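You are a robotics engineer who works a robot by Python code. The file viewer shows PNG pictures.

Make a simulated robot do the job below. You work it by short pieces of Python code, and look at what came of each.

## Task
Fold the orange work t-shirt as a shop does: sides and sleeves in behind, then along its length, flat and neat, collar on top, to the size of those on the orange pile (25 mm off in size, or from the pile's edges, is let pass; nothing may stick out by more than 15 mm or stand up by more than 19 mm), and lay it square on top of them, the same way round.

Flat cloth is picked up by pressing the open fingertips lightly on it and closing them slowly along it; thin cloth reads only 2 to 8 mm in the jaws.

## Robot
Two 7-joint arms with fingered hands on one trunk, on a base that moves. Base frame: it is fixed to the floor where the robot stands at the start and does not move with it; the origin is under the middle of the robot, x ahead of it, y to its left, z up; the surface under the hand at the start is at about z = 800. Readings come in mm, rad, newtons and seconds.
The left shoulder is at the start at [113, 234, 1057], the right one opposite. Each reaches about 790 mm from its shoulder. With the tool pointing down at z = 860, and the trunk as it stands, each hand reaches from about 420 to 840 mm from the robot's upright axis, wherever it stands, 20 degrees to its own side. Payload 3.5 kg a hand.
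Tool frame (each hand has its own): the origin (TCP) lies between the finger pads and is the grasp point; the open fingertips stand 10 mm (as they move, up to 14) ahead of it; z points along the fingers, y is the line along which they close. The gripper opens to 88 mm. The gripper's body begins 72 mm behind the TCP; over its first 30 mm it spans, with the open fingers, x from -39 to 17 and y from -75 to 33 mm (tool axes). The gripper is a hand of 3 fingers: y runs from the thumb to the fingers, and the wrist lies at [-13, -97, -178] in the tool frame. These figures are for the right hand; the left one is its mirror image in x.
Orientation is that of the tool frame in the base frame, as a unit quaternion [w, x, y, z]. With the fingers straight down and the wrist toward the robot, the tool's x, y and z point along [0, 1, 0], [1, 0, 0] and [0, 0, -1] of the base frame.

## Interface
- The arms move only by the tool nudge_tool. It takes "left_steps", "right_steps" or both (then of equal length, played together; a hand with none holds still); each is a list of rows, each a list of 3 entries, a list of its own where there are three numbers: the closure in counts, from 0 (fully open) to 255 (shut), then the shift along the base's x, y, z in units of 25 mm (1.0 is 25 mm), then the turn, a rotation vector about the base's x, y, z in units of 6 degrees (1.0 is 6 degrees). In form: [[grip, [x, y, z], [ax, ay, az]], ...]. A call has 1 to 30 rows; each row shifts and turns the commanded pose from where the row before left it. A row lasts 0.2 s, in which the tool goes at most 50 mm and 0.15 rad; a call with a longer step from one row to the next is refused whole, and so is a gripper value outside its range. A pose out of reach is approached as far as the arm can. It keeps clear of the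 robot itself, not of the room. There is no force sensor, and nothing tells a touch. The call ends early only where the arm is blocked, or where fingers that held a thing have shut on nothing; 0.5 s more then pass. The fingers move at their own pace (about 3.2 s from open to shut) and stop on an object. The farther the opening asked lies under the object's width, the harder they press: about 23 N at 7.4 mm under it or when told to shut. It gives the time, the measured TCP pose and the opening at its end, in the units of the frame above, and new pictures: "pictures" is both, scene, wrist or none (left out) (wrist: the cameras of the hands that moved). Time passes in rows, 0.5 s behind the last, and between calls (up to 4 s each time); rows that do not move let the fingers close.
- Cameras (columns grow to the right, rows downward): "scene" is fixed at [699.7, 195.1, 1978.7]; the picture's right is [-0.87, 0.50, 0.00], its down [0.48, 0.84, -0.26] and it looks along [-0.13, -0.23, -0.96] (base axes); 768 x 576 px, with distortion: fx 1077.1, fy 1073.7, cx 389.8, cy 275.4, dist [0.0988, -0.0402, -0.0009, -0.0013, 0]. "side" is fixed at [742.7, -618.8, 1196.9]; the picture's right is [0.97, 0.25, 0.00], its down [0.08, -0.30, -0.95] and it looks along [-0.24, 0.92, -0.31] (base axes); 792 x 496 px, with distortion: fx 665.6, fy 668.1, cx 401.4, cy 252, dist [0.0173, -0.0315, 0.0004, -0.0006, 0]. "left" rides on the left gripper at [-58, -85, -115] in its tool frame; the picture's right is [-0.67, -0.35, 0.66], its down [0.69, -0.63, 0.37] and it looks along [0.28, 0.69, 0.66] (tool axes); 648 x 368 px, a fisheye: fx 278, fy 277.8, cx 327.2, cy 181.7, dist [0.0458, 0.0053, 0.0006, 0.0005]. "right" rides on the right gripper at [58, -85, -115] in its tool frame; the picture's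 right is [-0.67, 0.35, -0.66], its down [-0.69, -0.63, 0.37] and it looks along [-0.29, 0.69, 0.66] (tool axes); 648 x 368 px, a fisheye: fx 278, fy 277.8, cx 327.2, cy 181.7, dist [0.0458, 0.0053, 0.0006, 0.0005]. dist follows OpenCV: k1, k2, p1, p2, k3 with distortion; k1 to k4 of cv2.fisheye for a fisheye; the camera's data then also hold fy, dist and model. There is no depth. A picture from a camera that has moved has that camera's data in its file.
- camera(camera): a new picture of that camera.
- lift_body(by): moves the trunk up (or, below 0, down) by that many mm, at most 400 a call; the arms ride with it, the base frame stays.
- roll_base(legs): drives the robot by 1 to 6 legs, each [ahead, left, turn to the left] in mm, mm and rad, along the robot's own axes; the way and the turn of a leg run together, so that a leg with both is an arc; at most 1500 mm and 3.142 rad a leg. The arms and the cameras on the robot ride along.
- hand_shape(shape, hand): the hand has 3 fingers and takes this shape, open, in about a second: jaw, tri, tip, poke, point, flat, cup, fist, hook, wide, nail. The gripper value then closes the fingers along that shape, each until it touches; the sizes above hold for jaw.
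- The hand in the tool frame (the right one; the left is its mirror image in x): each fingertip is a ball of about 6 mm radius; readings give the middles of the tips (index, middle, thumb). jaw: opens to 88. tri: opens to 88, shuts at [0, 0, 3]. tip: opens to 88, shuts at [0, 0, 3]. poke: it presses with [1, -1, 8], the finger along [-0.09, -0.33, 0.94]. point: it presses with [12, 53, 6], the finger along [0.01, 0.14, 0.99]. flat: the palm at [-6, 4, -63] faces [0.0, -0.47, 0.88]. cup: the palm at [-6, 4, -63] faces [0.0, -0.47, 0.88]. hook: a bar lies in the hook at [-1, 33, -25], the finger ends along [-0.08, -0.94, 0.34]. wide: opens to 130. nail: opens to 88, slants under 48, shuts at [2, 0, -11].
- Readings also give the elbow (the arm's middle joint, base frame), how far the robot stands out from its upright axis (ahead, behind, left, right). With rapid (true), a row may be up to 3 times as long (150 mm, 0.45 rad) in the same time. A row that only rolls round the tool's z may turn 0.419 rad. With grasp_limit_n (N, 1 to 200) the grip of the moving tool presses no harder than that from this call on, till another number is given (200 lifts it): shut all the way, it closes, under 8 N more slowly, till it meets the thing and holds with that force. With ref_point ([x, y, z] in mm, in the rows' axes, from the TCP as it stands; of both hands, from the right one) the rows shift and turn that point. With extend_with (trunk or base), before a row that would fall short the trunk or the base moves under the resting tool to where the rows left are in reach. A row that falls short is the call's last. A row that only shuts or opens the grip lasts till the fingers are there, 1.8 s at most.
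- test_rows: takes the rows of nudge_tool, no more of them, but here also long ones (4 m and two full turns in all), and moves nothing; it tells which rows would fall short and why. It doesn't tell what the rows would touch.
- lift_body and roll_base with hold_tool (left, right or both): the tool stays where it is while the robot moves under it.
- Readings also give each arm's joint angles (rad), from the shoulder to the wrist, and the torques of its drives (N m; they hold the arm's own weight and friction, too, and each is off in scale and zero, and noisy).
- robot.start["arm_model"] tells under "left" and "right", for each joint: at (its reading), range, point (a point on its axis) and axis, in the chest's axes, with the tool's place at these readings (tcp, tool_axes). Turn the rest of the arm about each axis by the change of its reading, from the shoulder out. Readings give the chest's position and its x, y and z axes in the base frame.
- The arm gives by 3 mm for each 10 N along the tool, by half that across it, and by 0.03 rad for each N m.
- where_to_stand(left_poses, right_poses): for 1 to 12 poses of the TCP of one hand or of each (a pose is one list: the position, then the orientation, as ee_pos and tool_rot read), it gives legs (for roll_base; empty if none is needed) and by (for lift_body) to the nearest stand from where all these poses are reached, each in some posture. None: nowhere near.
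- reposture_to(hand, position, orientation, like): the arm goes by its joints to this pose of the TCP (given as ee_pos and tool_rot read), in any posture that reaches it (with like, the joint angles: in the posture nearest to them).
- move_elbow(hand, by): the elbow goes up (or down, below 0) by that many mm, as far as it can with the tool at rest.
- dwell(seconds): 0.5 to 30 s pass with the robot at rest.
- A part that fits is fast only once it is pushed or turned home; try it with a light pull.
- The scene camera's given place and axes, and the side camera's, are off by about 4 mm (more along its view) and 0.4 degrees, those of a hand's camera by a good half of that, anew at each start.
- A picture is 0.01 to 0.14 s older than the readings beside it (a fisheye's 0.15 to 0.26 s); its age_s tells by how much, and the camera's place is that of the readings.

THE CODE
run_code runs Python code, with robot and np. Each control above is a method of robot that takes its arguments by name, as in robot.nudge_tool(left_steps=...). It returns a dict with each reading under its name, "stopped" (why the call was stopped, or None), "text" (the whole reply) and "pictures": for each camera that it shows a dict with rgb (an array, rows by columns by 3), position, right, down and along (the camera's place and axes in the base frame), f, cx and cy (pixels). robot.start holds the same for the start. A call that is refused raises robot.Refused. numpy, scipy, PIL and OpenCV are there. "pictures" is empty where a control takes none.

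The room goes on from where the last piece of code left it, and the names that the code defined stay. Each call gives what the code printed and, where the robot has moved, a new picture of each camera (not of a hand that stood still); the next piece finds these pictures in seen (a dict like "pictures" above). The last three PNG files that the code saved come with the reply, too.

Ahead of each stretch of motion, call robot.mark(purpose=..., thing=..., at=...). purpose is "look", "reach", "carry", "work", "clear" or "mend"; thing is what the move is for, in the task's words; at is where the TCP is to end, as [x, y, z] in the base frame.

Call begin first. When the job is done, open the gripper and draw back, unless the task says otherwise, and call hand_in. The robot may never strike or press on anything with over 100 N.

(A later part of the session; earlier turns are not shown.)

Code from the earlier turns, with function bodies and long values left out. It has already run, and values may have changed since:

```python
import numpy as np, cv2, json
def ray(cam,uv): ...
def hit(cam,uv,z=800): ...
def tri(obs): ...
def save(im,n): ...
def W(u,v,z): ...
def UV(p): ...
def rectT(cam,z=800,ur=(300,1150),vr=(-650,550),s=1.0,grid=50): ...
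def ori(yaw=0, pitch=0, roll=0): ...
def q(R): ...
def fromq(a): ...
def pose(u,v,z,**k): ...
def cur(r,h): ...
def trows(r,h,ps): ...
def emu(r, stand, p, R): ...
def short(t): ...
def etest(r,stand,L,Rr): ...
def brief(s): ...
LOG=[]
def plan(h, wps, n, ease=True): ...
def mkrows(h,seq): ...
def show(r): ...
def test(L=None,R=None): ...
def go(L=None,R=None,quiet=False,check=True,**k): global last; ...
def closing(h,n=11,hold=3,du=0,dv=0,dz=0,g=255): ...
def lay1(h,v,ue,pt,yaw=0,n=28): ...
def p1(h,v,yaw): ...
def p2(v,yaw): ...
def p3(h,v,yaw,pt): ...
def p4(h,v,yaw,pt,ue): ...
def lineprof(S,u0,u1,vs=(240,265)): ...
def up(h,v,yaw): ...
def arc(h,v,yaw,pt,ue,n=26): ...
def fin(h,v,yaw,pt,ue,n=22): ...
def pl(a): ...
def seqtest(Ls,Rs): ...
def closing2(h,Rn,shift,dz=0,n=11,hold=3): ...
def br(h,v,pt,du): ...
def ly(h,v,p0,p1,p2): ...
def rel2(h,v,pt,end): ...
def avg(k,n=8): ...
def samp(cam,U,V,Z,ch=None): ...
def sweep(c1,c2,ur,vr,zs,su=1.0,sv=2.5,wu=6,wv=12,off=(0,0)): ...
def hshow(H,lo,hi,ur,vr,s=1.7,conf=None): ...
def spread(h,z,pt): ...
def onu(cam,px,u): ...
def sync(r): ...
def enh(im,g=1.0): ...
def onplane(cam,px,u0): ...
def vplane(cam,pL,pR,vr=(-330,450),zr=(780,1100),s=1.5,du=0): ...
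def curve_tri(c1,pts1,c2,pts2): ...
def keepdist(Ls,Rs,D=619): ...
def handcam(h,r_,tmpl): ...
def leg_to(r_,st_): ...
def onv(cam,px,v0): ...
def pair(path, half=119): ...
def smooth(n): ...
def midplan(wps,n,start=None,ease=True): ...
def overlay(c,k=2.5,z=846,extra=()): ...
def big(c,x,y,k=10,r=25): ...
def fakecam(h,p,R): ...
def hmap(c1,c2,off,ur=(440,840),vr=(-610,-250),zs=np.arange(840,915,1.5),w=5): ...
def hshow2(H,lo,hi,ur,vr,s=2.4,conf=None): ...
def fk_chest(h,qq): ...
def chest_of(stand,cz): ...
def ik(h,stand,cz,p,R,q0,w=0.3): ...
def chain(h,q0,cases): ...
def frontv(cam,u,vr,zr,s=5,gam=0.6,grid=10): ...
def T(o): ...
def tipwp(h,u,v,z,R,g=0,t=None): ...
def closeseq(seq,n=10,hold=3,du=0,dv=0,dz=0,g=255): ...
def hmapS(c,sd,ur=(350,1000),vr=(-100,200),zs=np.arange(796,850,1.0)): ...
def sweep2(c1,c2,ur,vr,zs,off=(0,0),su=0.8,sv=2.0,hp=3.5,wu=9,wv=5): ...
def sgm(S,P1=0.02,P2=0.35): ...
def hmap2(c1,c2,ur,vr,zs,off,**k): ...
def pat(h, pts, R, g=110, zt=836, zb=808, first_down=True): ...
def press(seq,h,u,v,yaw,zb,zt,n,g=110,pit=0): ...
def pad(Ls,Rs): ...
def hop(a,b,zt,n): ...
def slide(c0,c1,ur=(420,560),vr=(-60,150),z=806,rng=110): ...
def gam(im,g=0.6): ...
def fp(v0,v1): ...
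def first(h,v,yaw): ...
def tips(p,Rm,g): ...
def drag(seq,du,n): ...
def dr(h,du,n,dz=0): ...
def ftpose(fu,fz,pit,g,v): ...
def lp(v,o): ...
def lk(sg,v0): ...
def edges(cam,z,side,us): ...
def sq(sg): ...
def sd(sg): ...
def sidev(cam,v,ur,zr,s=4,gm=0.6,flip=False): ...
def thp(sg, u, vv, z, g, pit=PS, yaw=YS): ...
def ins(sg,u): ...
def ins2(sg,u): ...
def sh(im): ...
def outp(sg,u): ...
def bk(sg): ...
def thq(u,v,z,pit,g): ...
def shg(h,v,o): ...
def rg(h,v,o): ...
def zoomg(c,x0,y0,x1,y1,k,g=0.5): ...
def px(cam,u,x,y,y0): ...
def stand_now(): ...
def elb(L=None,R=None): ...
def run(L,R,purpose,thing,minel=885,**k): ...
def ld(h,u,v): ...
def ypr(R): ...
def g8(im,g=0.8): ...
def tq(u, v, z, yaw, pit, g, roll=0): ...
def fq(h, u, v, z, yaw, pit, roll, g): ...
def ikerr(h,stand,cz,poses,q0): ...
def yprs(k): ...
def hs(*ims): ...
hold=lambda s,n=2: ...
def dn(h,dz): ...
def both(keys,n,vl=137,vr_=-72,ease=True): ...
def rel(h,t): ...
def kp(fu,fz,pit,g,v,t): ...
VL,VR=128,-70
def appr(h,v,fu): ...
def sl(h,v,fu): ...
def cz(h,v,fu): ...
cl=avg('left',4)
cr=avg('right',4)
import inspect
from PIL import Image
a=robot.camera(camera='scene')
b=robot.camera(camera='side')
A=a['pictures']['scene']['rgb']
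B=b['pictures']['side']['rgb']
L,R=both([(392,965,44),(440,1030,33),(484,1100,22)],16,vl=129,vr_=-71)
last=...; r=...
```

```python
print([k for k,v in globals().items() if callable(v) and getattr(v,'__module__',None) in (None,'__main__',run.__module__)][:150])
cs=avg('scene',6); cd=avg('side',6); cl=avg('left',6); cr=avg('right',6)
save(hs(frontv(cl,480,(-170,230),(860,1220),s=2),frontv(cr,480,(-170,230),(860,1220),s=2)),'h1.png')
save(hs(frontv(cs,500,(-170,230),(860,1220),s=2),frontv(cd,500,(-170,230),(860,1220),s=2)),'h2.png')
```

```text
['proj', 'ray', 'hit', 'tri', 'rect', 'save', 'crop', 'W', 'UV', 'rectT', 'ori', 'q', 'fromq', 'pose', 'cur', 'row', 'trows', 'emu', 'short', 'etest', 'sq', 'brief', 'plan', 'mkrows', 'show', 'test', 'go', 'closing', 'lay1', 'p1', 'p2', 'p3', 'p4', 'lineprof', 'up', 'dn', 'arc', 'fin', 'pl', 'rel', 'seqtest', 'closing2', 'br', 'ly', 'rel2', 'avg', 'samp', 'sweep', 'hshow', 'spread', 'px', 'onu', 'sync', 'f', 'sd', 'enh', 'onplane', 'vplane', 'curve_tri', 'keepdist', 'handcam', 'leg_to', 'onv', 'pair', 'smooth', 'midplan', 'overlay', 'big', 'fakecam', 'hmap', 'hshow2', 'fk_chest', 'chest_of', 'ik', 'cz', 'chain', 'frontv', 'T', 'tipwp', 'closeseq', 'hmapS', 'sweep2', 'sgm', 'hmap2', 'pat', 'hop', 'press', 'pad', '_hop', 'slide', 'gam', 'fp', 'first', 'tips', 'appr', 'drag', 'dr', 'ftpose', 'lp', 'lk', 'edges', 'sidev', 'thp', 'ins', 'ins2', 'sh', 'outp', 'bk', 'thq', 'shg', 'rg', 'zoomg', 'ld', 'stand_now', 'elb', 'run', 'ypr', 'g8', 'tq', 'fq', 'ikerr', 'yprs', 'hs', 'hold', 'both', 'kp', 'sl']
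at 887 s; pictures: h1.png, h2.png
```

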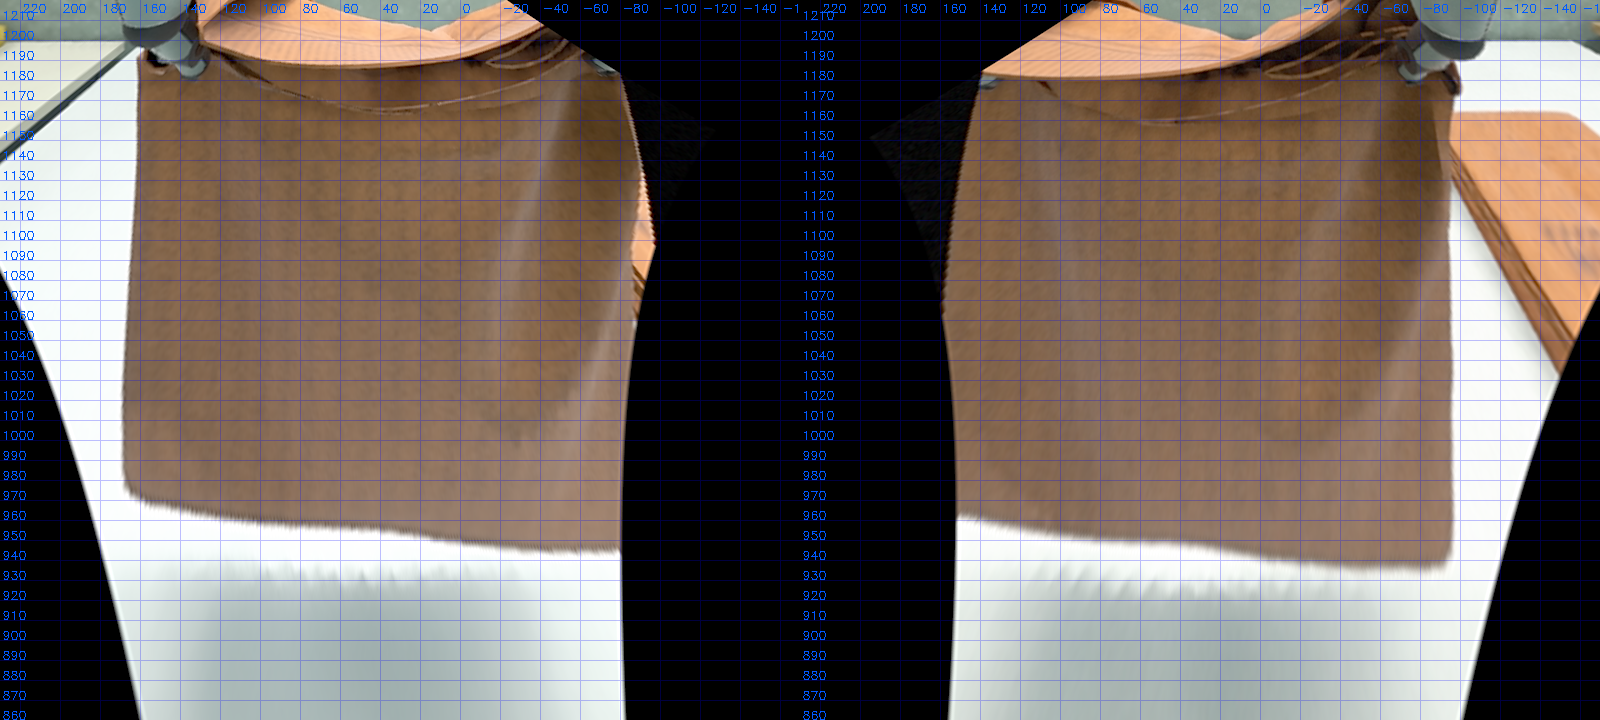

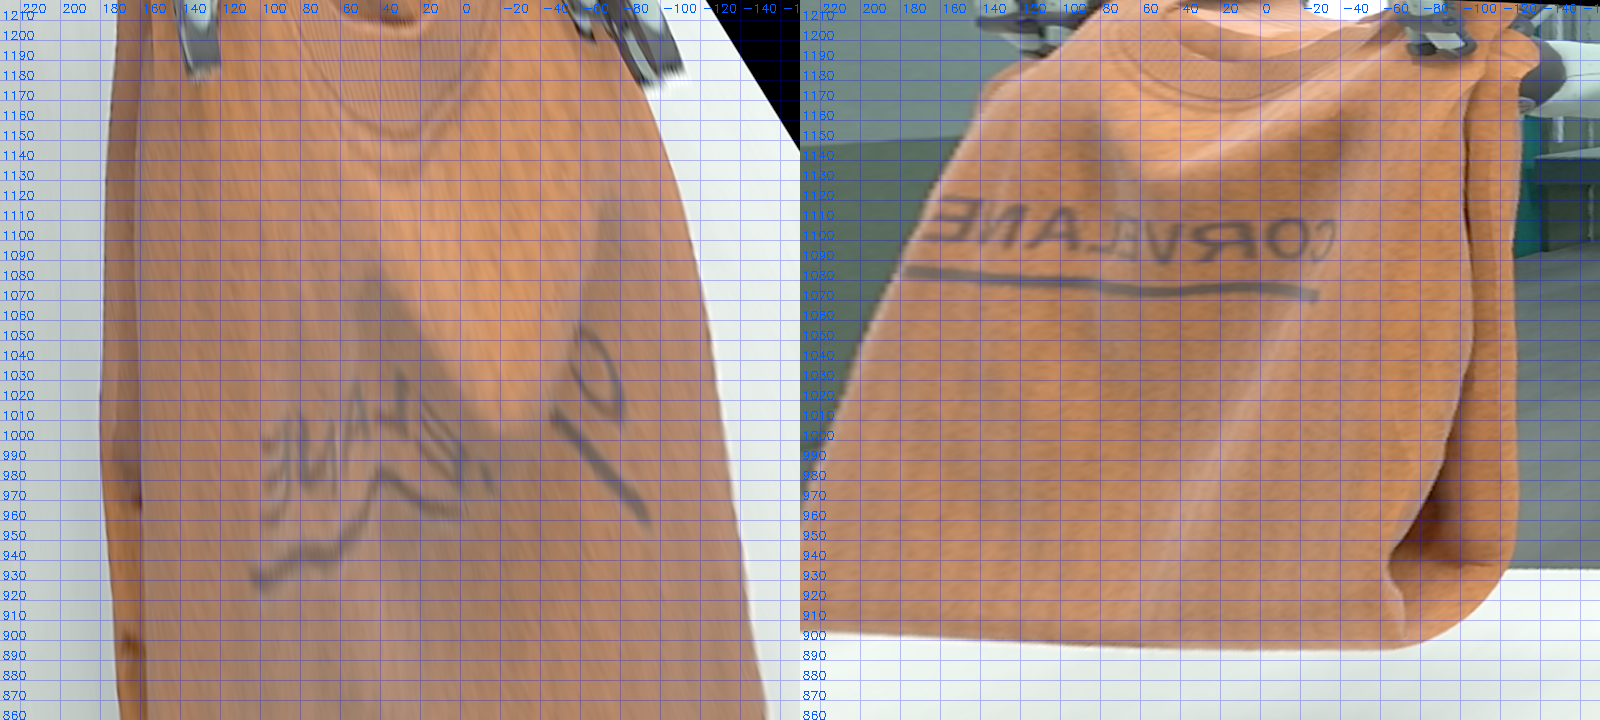

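```python
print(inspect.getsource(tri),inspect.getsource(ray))
def trr(*obs):
    A=np.zeros((3,3));b=np.zeros(3);ds=[]
    for c,p in obs:
        d=np.array(ray(c,*p)).reshape(-1)[-3:]; d=d/np.linalg.norm(d); o=np.array(c['position']); M=np.eye(3)-np.outer(d,d); A+=M;b+=M@o;ds.append((M,o))
    x=np.linalg.solve(A,b); return UV(x).round(1),[round(float(np.linalg.norm(M@(x-o))),1) for M,o in ds]
save(hs(zoomg(cs,350,130,430,210,6,0.8),zoomg(cs,450,360,530,440,6,0.8),zoomg(cd,215,320,295,400,6,0.8),zoomg(cd,350,220,430,300,6,0.8)),'h1.png')
```

```text
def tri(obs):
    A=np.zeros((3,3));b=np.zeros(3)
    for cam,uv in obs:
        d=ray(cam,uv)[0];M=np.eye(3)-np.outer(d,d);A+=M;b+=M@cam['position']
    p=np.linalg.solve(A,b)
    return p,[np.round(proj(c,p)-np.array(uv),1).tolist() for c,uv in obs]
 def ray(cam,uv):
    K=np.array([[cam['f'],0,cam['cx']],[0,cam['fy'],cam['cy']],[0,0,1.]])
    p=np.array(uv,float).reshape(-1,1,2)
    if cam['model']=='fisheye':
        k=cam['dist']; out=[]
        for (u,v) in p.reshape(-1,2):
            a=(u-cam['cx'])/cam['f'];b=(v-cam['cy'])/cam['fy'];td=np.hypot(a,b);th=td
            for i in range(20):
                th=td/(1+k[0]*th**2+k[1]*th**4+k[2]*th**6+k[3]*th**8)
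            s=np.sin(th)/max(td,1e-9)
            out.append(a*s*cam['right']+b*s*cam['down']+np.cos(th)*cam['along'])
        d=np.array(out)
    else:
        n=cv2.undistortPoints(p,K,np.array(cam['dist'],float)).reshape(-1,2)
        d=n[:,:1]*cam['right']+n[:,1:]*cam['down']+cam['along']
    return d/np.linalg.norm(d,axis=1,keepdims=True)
at 887 s; pictures: h1.png
```

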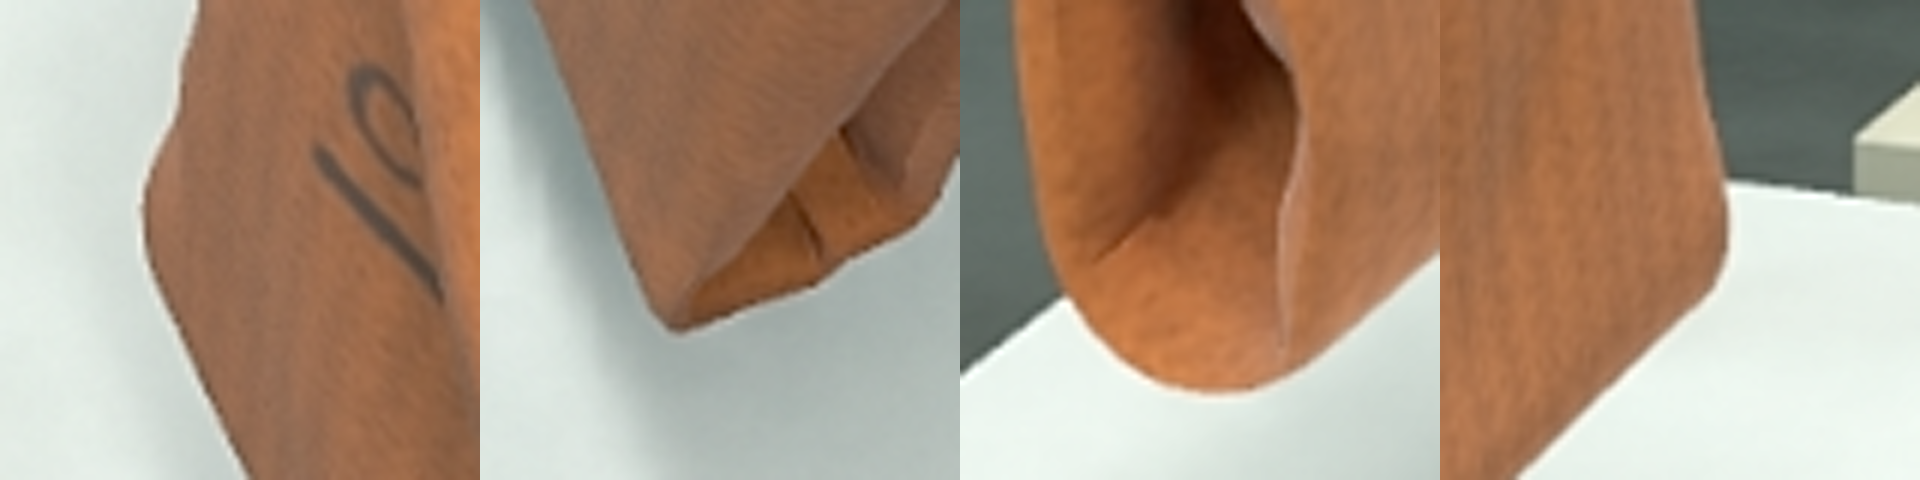

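```python
for o in ([(cs,(350+145/6,130+220/6)),(cd,(215+(1282-960)/6,320+290/6))],[(cs,(450+(675-480)/6,360+332/6)),(cd,(350+(1728-1440)/6,220+235/6))]):
    p,e=tri(o); print(UV(p).round(1),e)
print(last['left_ee_pos'],last['right_ee_pos'])
print(leg_to(last,(50,-426,0)))
# the earlier lay-downs
for i,x in enumerate(LOG):
    p=UV(np.array(x['left_ee_pos']))
    if p[1]<-250 and p[0]>450 and x.get('left_width',9)<8: print(i,x['clock'],p.round(0),UV(np.array(x['right_ee_pos'])).round(0),x['chest position'][2],UV(np.array([*x['robot x, y, heading'][:2],0])).round(0),x['left_width'])
```

```text
[ 525.1 -105.1  931.4] [[1.0, -1.3], [2.0, 0.4]]
[531.2 175.2 939.5] [[1.7, -1.7], [1.9, 0.3]]
[498.0, 73.0, 1197.5] [475.3, -126.3, 1198.1]
[258.82076835221153, -455.1889103724599, 0.0015535986203685792]
81 302.0 [ 527. -306. 1116.] [ 530. -544. 1116.] 1295.1 [  83. -432.    0.] 4.6
82 307.2 [ 681. -312.  951.] [ 683. -550.  951.] 1295.1 [  82. -432.    0.] 4.6
83 310.8 [ 681. -312.  952.] [ 682. -550.  952.] 1104.9 [  82. -432.    0.] 4.6
84 313.8 [ 793. -313.  874.] [ 793. -549.  877.] 1105.4 [  82. -432.    0.] 4.6
90 348.6 [ 515. -290.  926.] [ 538. -575.  930.] 1305.1 [  82. -432.    0.] 2.5
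91 353.6 [ 625. -254. 1150.] [ 631. -582. 1158.] 1305.6 [  82. -432.    0.] 0.9
144 565.3 [ 751. -301. 1200.] [ 753. -530. 1200.] 1113.7 [  53. -414.    0.] 0.0
145 570.2 [ 712. -306. 1102.] [ 711. -534. 1102.] 1113.8 [  52. -413.    0.] 0.0
146 575.3 [ 539. -306.  905.] [ 538. -535.  906.] 1114.2 [  52. -413.    0.] 0.0
147 577.0 [ 523. -305.  868.] [ 522. -534.  871.] 1114.0 [  52. -413.    0.] 0.0
157 614.1 [ 511. -304.  891.] [ 508. -537.  891.] 1114.0 [  52. -413.    0.] 7.1
158 616.5 [ 547. -304.  960.] [ 545. -538.  960.] 1113.8 [  52. -413.    0.] 5.1
160 623.7 [ 547. -304.  963.] [ 543. -537.  963.] 1113.5 [  52. -413.    0.] 1.8
161 627.9 [ 547. -304.  962.] [ 475. -531.  907.] 1113.9 [  52. -413.    0.] 1.8
162 629.4 [ 547. -304.  962.] [ 462. -496.  888.] 1113.9 [  52. -413.    0.] 1.8
163 634.1 [ 547. -304.  962.] [ 488. -479.  901.] 1113.8 [  52. -413.    0.] 1.8
164 638.6 [ 700. -304. 1140.] [ 696. -495. 1170.] 1114.1 [  52. -413.    0.] 2.1
165 641.8 [ 679. -304. 1264.] [ 680. -495. 1296.] 1114.0 [  52. -413.    0.] 2.1
166 645.5 [ 680. -304. 1508.] [ 681. -495. 1539.] 1363.1 [  52. -413.    0.] 2.1
167 647.1 [ 670. -304. 1530.] [ 671. -495. 1560.] 1363.0 [  52. -413.    0.] 2.1
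at 887 s; pictures: none, as the robot has not moved
```

```python
robot.mark(purpose='carry',thing='orange work t-shirt, folded, to the orange pile',at=W(745,-327,1198).tolist())
r=robot.roll_base(legs=[leg_to(last,(50,-425.5,0))]); last=r; LOG.append(r); sync(r); show(r); print(stand_now())
```

```text
left uvz [ 748.6 -327.8 1199.5] err [0. 0. 0.] rot [0. 0. 0.] w 0.0 tips [[-4.2, 3.8, 3.6], [8.0, 4.0, 4.4], [-1.4, -12.9, 3.9]] 
   q [1.747, 0.658, -0.695, 1.285, 1.23, -1.778, 1.323] tq [22.82, 3.33, 3.77, 1.31, -0.32, 0.06, 0.15]
right uvz [ 749.3 -528.2 1200. ] err [0. 0. 0.] rot [0. 0. 0.] w 0.0 tips [[6.0, 5.8, 3.3], [-7.8, 6.1, 3.8], [0.9, -11.4, 3.3]] 
   q [1.751, 0.667, -0.705, 1.292, 1.234, -1.773, 1.332] tq [17.01, 4.69, 4.77, 0.25, -0.38, 0.01, 0.07]
t 890.5 stopped None chest [34.4, -437.1, 1116.7] base [5.8, -436.0, -0.108]
((np.float64(55.11931796573154), np.float64(-432.54075043513825), np.float64(0.3120558125871096)), 1116.7)
at 891 s; pictures: scene, right, left, side
```

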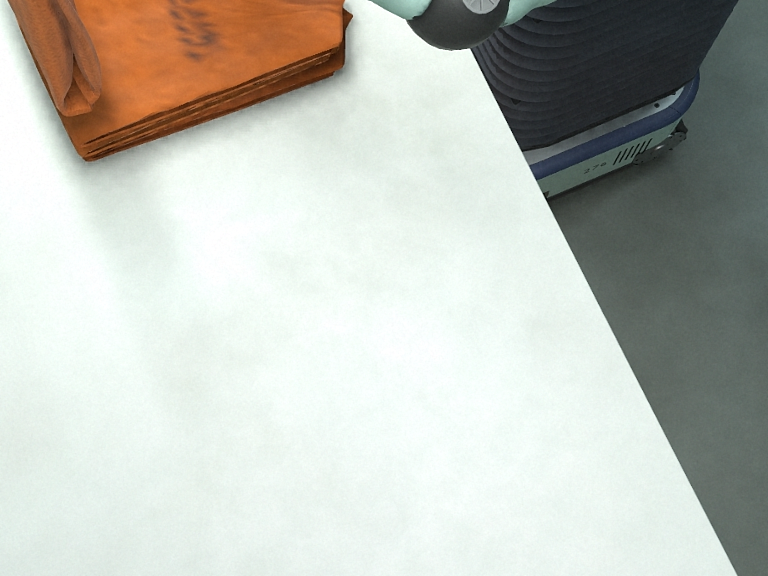

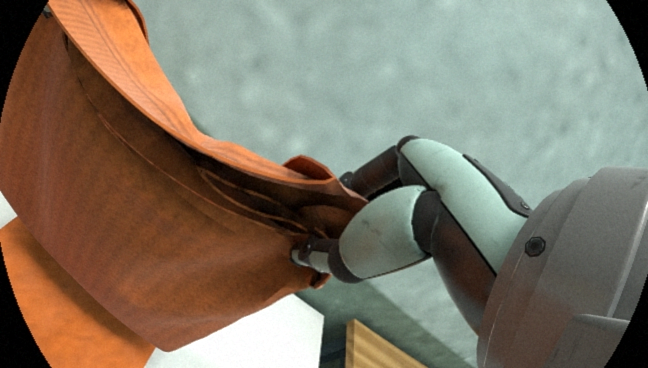

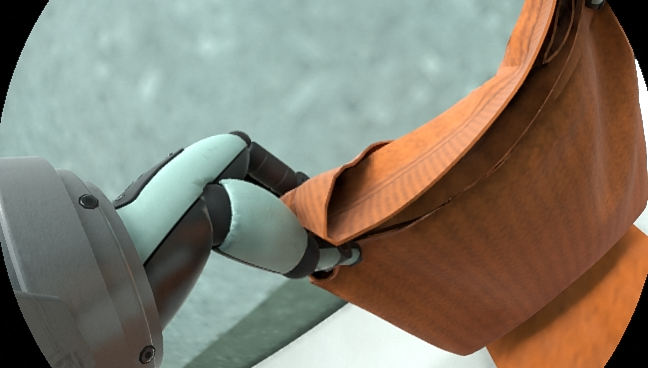

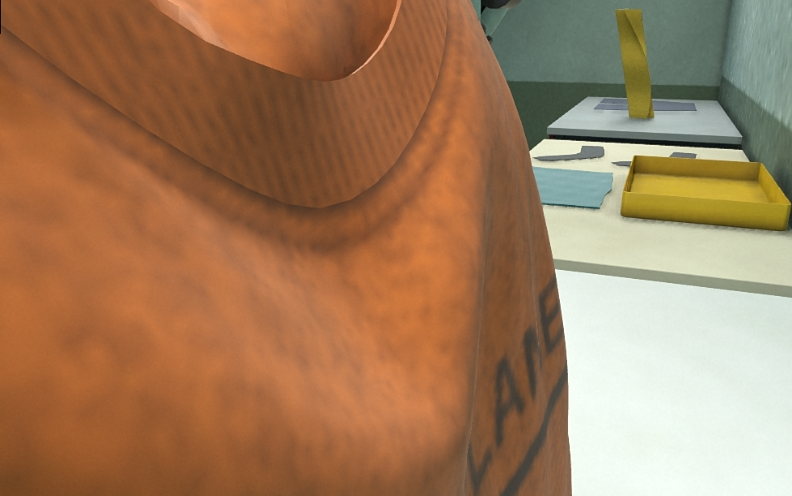

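```python
cs=avg('scene',6); cl=avg('left',6); cr=avg('right',6)
print(UV(cl['position']).round(0),UV(cr['position']).round(0))
save(hs(rectT(cl,857,(640,900),(-420,-220),3,20),rectT(cr,857,(640,900),(-620,-420),3,20)),'h1.png')
save(hs(frontv(cl,755,(-420,-220),(860,1220),s=2.5),frontv(cr,755,(-620,-420),(860,1220),s=2.5)),'h2.png')
save(hs(rectT(cs,857,(440,880),(-460,-240),2,20),rectT(cs,925,(440,880),(-460,-240),2,20)),'h3.png')
```

```text
[ 627. -385. 1275.] [ 626. -469. 1276.]
at 891 s; pictures: h1.png, h2.png, h3.png
```

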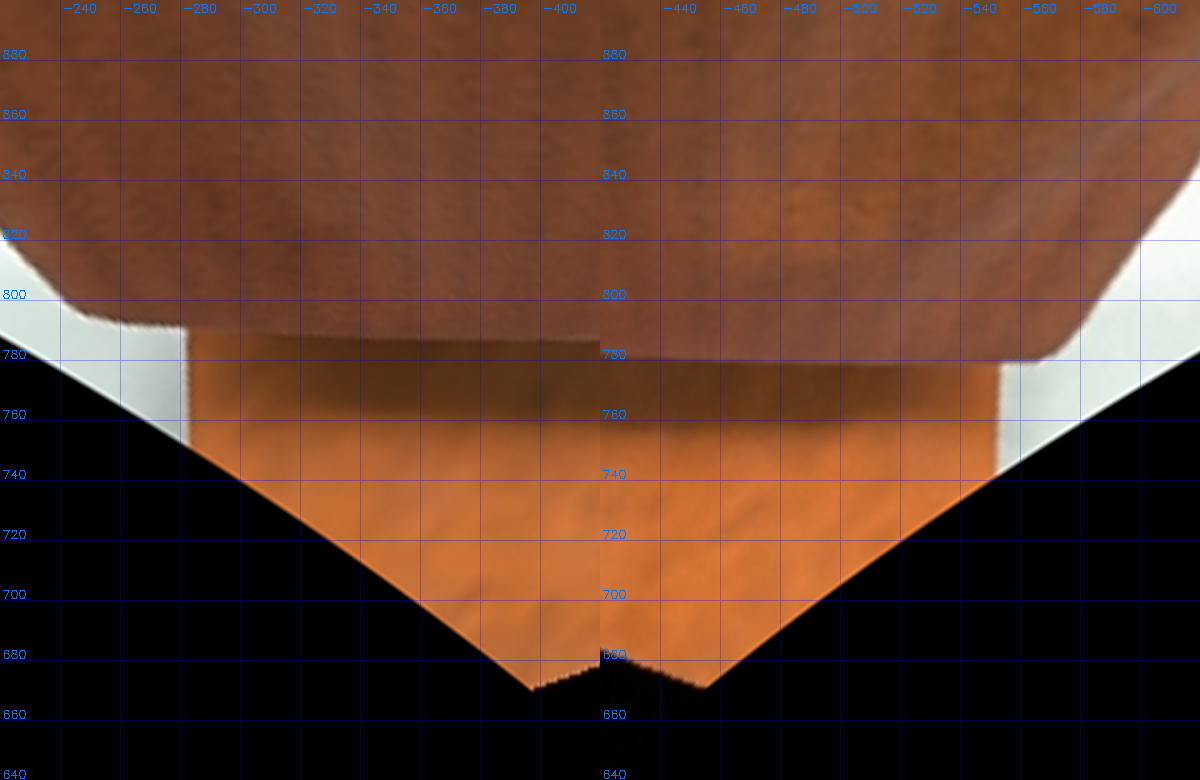

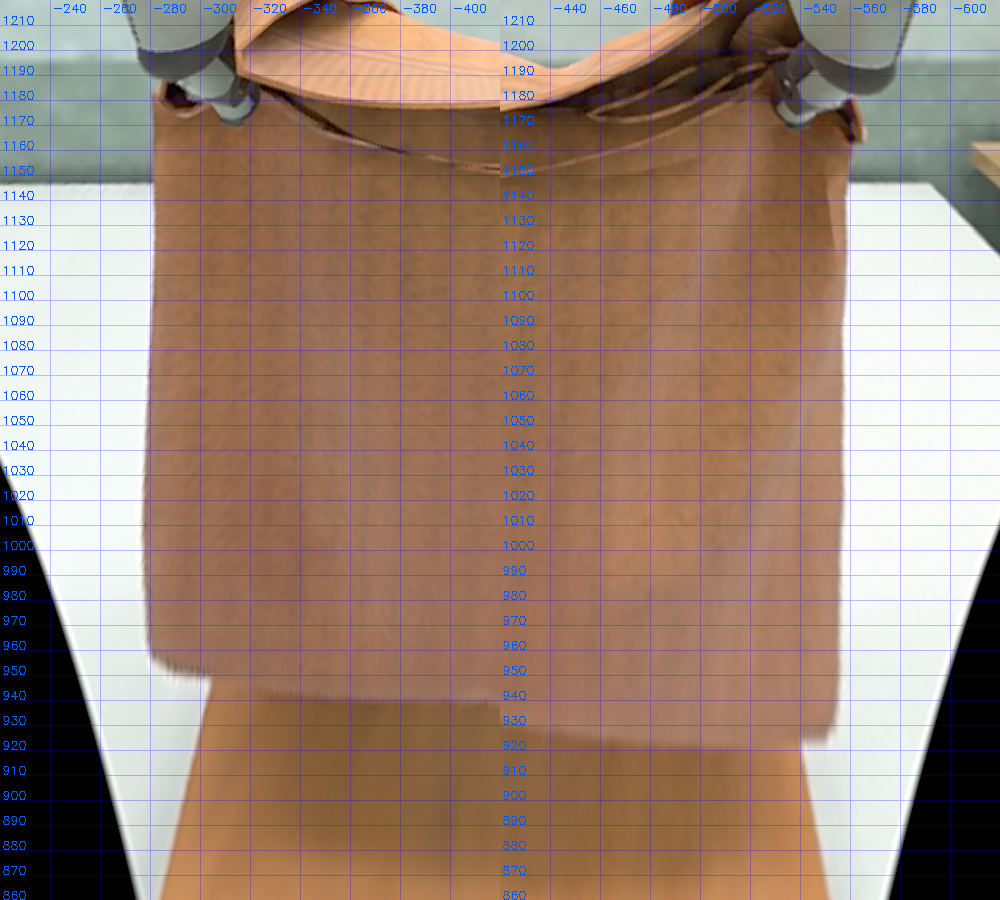

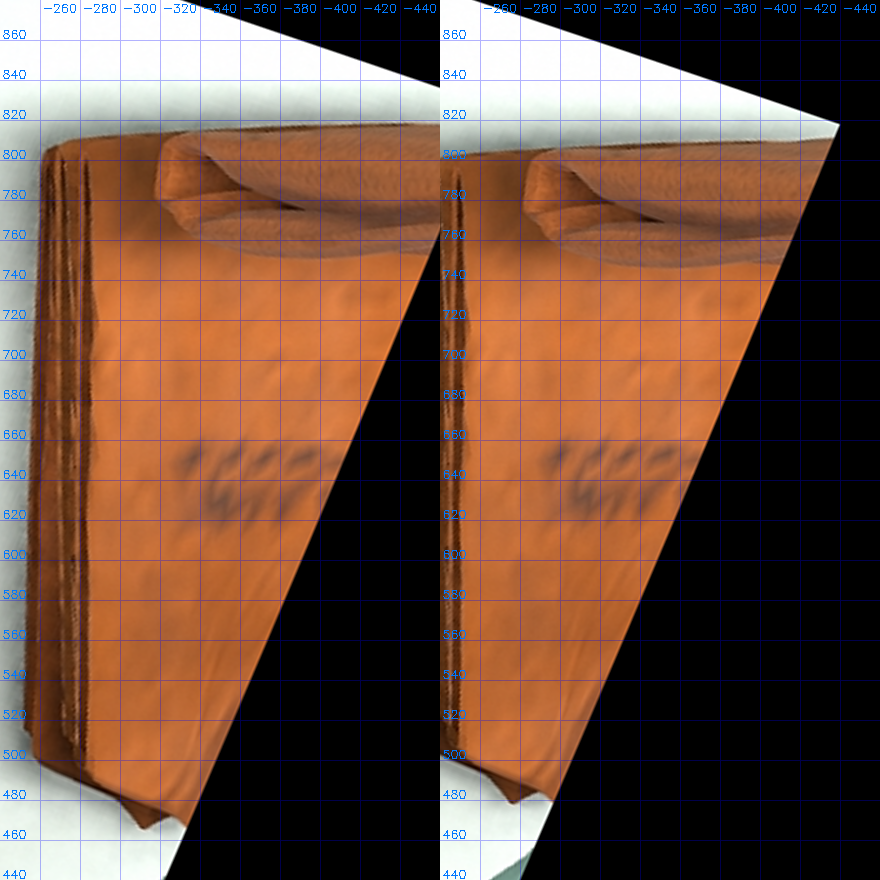

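```python
L,R=both([(766,1150,22),(714,1100,27)],11,vl=-328,vr_=-528)
r=run(L,R,'carry','orange work t-shirt, folded, onto the orange pile')
cs=avg('scene',6)
save(hs(rectT(cs,857,(440,880),(-460,-240),2,20),rectT(cs,875,(440,880),(-460,-240),2,20)),'h3.png')
```

```text
left uvz [ 713.2 -326.9 1100.1] err [-0.8  1.1  0.1] rot [-0.1  0.2 -0.2] w 0.0 tips [[-4.2, 3.8, 3.6], [8.0, 4.0, 4.4], [-1.4, -12.9, 3.9]] 
   q [1.454, 0.737, -0.73, 1.702, 1.031, -1.758, 1.539] tq [21.5, 1.91, 3.81, 1.05, -0.45, -0.04, 0.09]
right uvz [ 712.6 -527.6 1100.6] err [-1.4  0.4  0.6] rot [ 0.2 -0.  -0. ] w 0.0 tips [[6.0, 5.8, 3.3], [-7.8, 6.1, 3.8], [0.9, -11.4, 3.3]] 
   q [1.459, 0.745, -0.742, 1.71, 1.035, -1.772, 1.567] tq [15.94, 3.98, 5.65, -0.19, -0.53, -0.09, 0.04]
t 893.5 stopped None chest [33.5, -436.2, 1116.8] base [5.7, -435.9, -0.108]
elbows [ 419.  -84. 1095.] [ 422. -773. 1098.] pred [[420.0, -86.0, 1096.0], [425.0, -774.0, 1099.0]]
at 894 s; pictures: scene, right, left, side, h3.png
```

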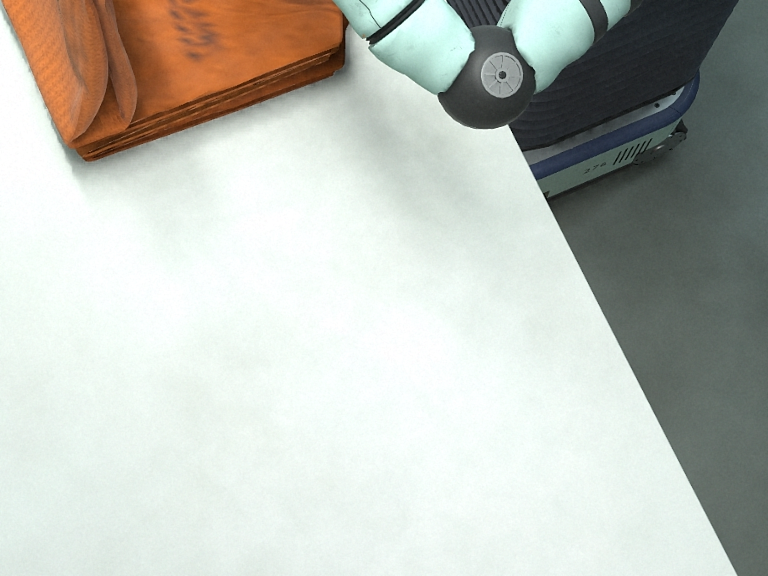

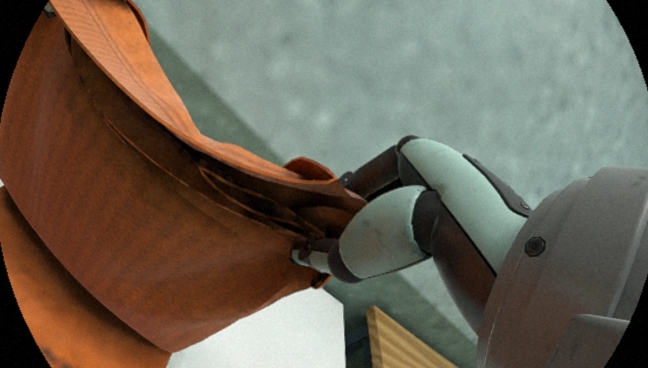

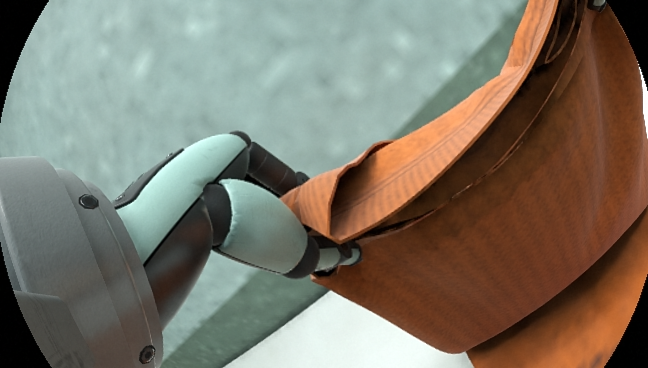

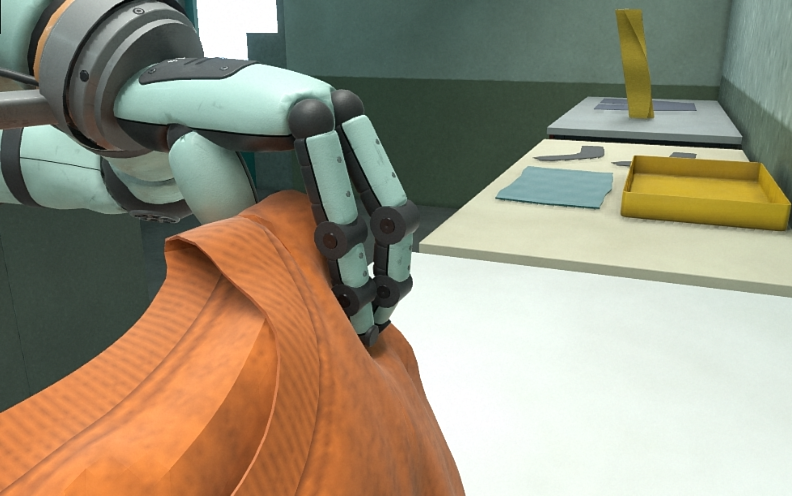

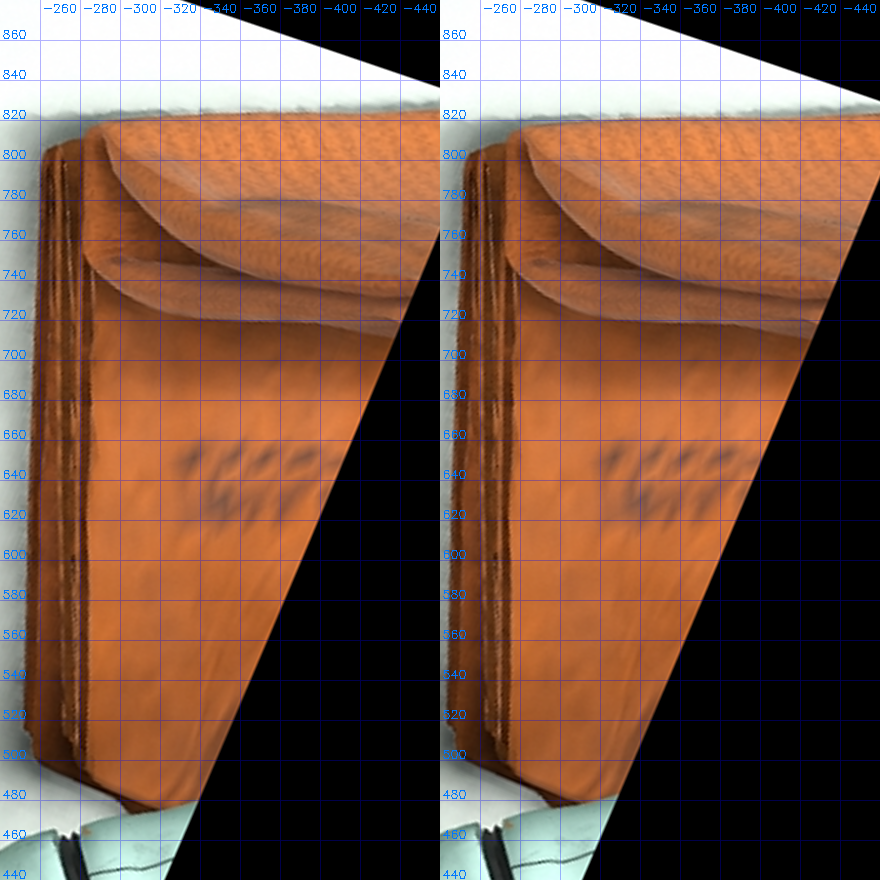

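```python
L,R=both([(647,1050,35),(590,986,45),(543,905,56)],20,vl=-328,vr_=-528)
r=run(L,R,'carry','orange work t-shirt, folded, onto the orange pile')
cs=avg('scene',6)
save(hs(rectT(cs,857,(440,880),(-460,-240),2,20),rectT(cs,875,(440,880),(-460,-240),2,20)),'h3.png')
```

```text
left uvz [ 541.  -327.4  905.1] err [-2.   0.6  0.1] rot [-0.1  0.3 -0.2] w 0.0 tips [[-5.3, 5.2, 3.9], [8.0, 4.0, 4.4], [-0.7, -11.9, 3.2]] 
   q [0.85, 0.78, -1.285, 2.257, -0.173, -1.923, 2.178] tq [12.75, 1.8, 2.77, 3.41, -0.65, -0.24, 0.07]
right uvz [ 542.2 -527.7  905.1] err [-0.8  0.3  0.1] rot [0.1 0.1 0. ] w 0.0 tips [[6.0, 5.8, 3.3], [-10.8, 4.0, 4.1], [-0.1, -10.7, 2.5]] 
   q [0.862, 0.777, -1.297, 2.253, -0.155, -1.957, 2.197] tq [9.12, 3.44, 4.0, 2.18, -0.61, -0.31, 0.04]
t 898.6 stopped None chest [32.0, -436.0, 1116.7] base [5.7, -435.9, -0.108]
elbows [319. -28. 942.] [ 326. -827.  943.] pred [[318.0, -29.0, 940.0], [329.0, -827.0, 942.0]]
at 900 s; pictures: scene, right, left, side, h3.png
```

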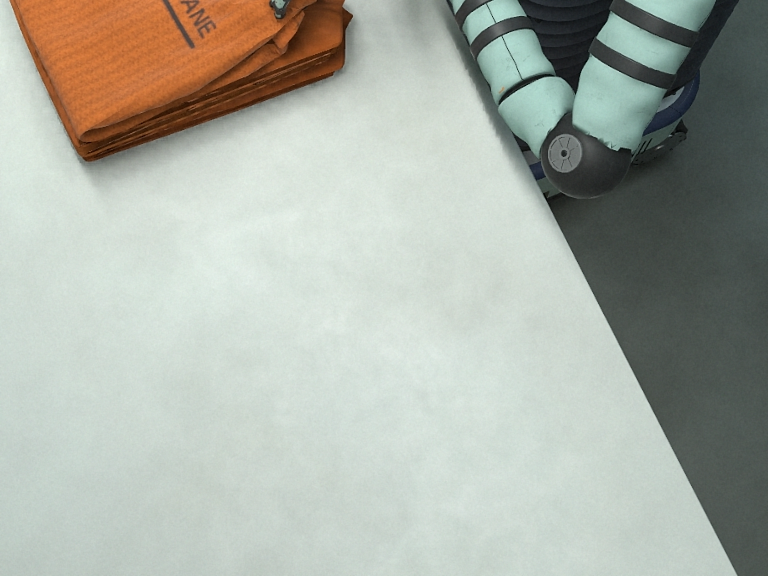

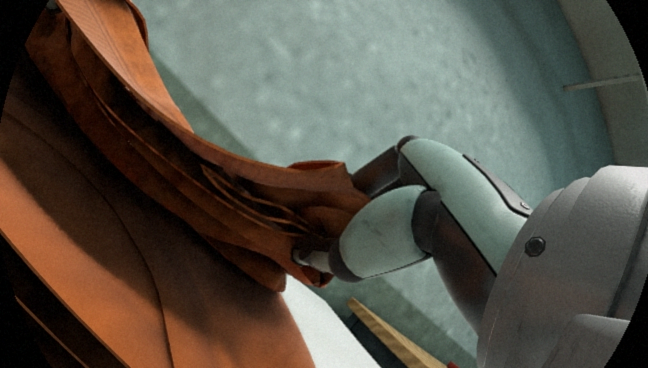

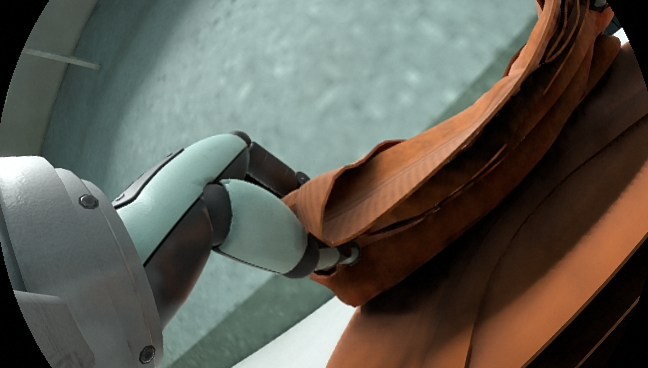

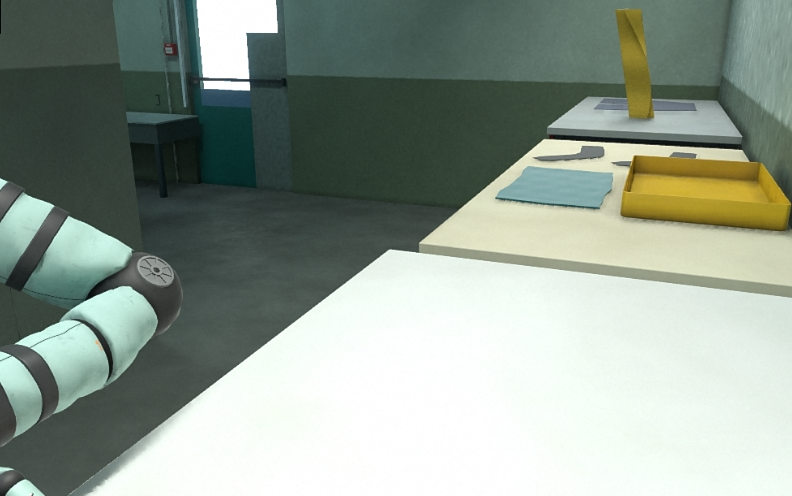

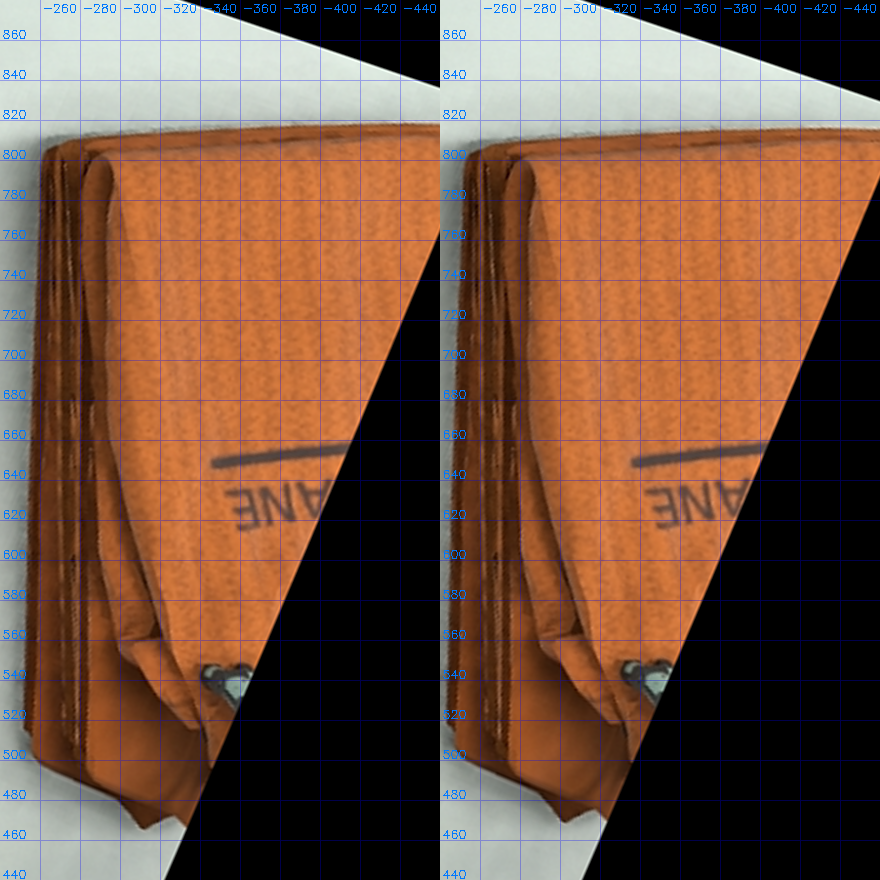

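```python
for i in range(146,158):
    x=LOG[i]; o=[]
    for h in ('left','right'):
        p,R_=cur(x,h); t=np.array(x[h+'_fingertips']); o.append((UV(p).round(0).tolist(),'th',UV(p+R_.apply(t[2])).round(1).tolist(),'f',UV(p+R_.apply(t[0])).round(0).tolist(),round(float(np.degrees(np.arccos(-R_.apply([0,0,1])[2]))),0),x[h+'_joint torques'][0]))
    print(i,x['clock'],o)
for h in ('left','right'):
    p,R_=cur(last,h); t=np.array(last[h+'_fingertips']); print(h,[UV(p+R_.apply(a)).round(1).tolist() for a in t])
cl=avg('left',6); cr=avg('right',6)
print(UV(cl['position']).round(0),UV(cr['position']).round(0))
save(hs(frontv(cl,540,(-440,-260),(830,960),s=4),frontv(cr,540,(-590,-410),(830,960),s=4)),'h2.png')
```

```text
146 575.3 [([539.0, -306.0, 905.0], 'th', [541.4, -308.2, 902.9], 'f', [551.0, -310.0, 919.0], 56.0, 8.98), ([538.0, -535.0, 906.0], 'th', [535.2, -534.3, 895.5], 'f', [543.0, -529.0, 907.0], 56.0, 5.84)]
147 577.0 [([523.0, -305.0, 868.0], 'th', [525.5, -307.0, 866.0], 'f', [535.0, -309.0, 882.0], 58.0, 6.93), ([522.0, -534.0, 871.0], 'th', [520.5, -533.9, 860.7], 'f', [529.0, -529.0, 874.0], 59.0, 1.73)]
148 580.5 [([470.0, -302.0, 892.0], 'th', [454.5, -300.7, 866.8], 'f', [489.0, -307.0, 914.0], 55.0, 6.04), ([470.0, -536.0, 893.0], 'th', [453.7, -536.6, 867.6], 'f', [488.0, -531.0, 915.0], 55.0, 4.07)]
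149 584.2 [([556.0, -270.0, 1035.0], 'th', [516.8, -259.9, 1041.5], 'f', [591.0, -283.0, 1024.0], 12.0, 17.69), ([556.0, -570.0, 1036.0], 'th', [517.3, -579.6, 1041.8], 'f', [590.0, -556.0, 1025.0], 12.0, 13.06)]
150 588.1 [([668.0, -278.0, 877.0], 'th', [622.7, -279.3, 874.9], 'f', [712.0, -281.0, 874.0], 0.0, 19.17), ([668.0, -561.0, 878.0], 'th', [621.8, -558.0, 875.6], 'f', [714.0, -558.0, 875.0], 0.0, 14.11)]
151 591.9 [([640.0, -231.0, 940.0], 'th', [593.5, -228.7, 942.4], 'f', [683.0, -238.0, 934.0], 5.0, 18.65), ([639.0, -608.0, 941.0], 'th', [592.5, -611.4, 942.7], 'f', [684.0, -601.0, 933.0], 5.0, 14.16)]
152 596.1 [([672.0, -253.0, 883.0], 'th', [670.1, -242.9, 860.6], 'f', [670.0, -269.0, 903.0], 60.0, 19.3), ([672.0, -586.0, 884.0], 'th', [669.4, -596.9, 861.8], 'f', [671.0, -571.0, 904.0], 60.0, 14.49)]
153 599.2 [([675.0, -306.0, 900.0], 'th', [672.4, -295.0, 876.9], 'f', [673.0, -321.0, 919.0], 60.0, 18.81), ([674.0, -532.0, 900.0], 'th', [672.0, -543.2, 877.5], 'f', [673.0, -517.0, 920.0], 60.0, 13.75)]
154 601.1 [([674.0, -315.0, 909.0], 'th', [671.9, -304.6, 886.4], 'f', [672.0, -331.0, 928.0], 60.0, 19.01), ([674.0, -523.0, 909.0], 'th', [672.1, -534.0, 886.9], 'f', [673.0, -508.0, 929.0], 60.0, 14.6)]
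155 604.5 [([674.0, -248.0, 890.0], 'th', [672.2, -237.3, 867.7], 'f', [672.0, -263.0, 910.0], 60.0, 18.94), ([675.0, -591.0, 891.0], 'th', [672.2, -601.8, 868.8], 'f', [674.0, -576.0, 911.0], 60.0, 13.86)]
156 609.0 [([512.0, -301.0, 922.0], 'th', [489.7, -301.2, 903.9], 'f', [536.0, -305.0, 936.0], 35.0, 7.33), ([512.0, -537.0, 922.0], 'th', [489.5, -537.0, 904.6], 'f', [536.0, -532.0, 935.0], 35.0, 5.43)]
157 614.1 [([511.0, -304.0, 891.0], 'th', [508.6, -301.1, 890.3], 'f', [517.0, -309.0, 893.0], 28.0, 8.21), ([508.0, -537.0, 891.0], 'th', [504.8, -537.9, 890.0], 'f', [519.0, -536.0, 894.0], 28.0, 5.71)]
left [[547.2, -332.7, 907.2], [546.9, -319.4, 905.9], [537.0, -328.1, 893.5]]
right [[548.2, -521.7, 908.1], [547.9, -538.5, 906.1], [538.3, -527.8, 894.8]]
[ 399. -385.  899.] [ 399. -469.  899.]
at 900 s; pictures: h2.png
```

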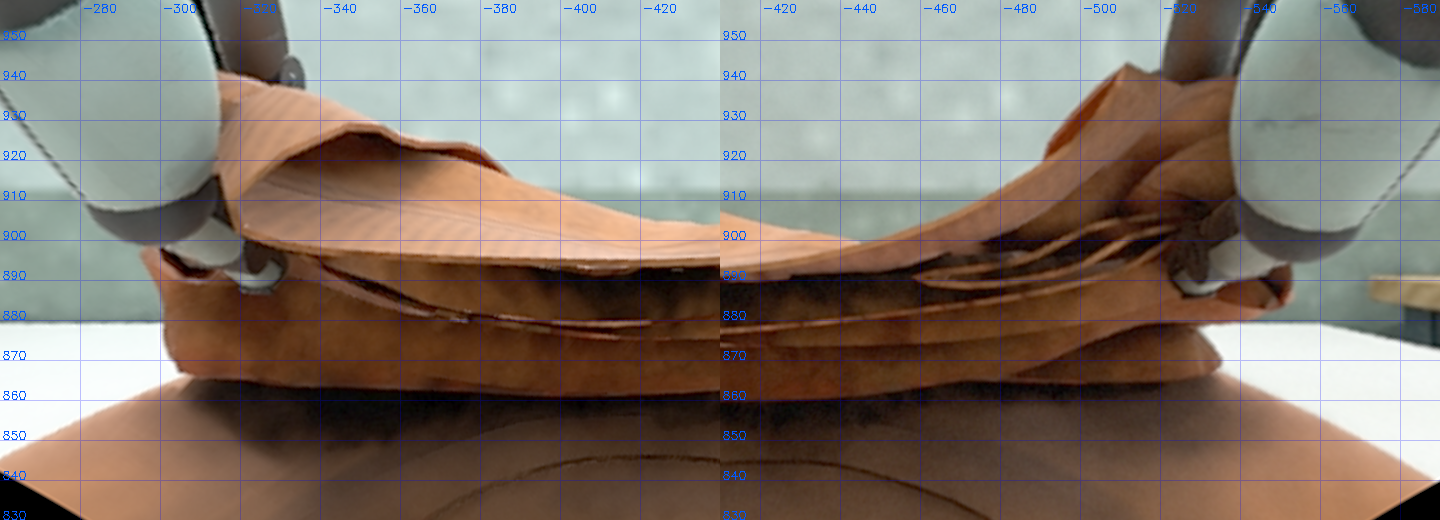

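```python
cs=avg('scene',10); cl=avg('left',12); cr=avg('right',12)
save(zoomg(cs,40,0,360,170,5,0.7),'h1.png')
save(hs(zoomg(cl,520,0,648,128,6,0.5),zoomg(cr,220,200,348,328,6,0.5)),'h2.png')
save(hs(zoomg(cl,290,210,418,338,6,0.5),zoomg(cr,0,0,128,128,6,0.45)),'h3.png')
```

```text
at 900 s; pictures: h1.png, h2.png, h3.png
```

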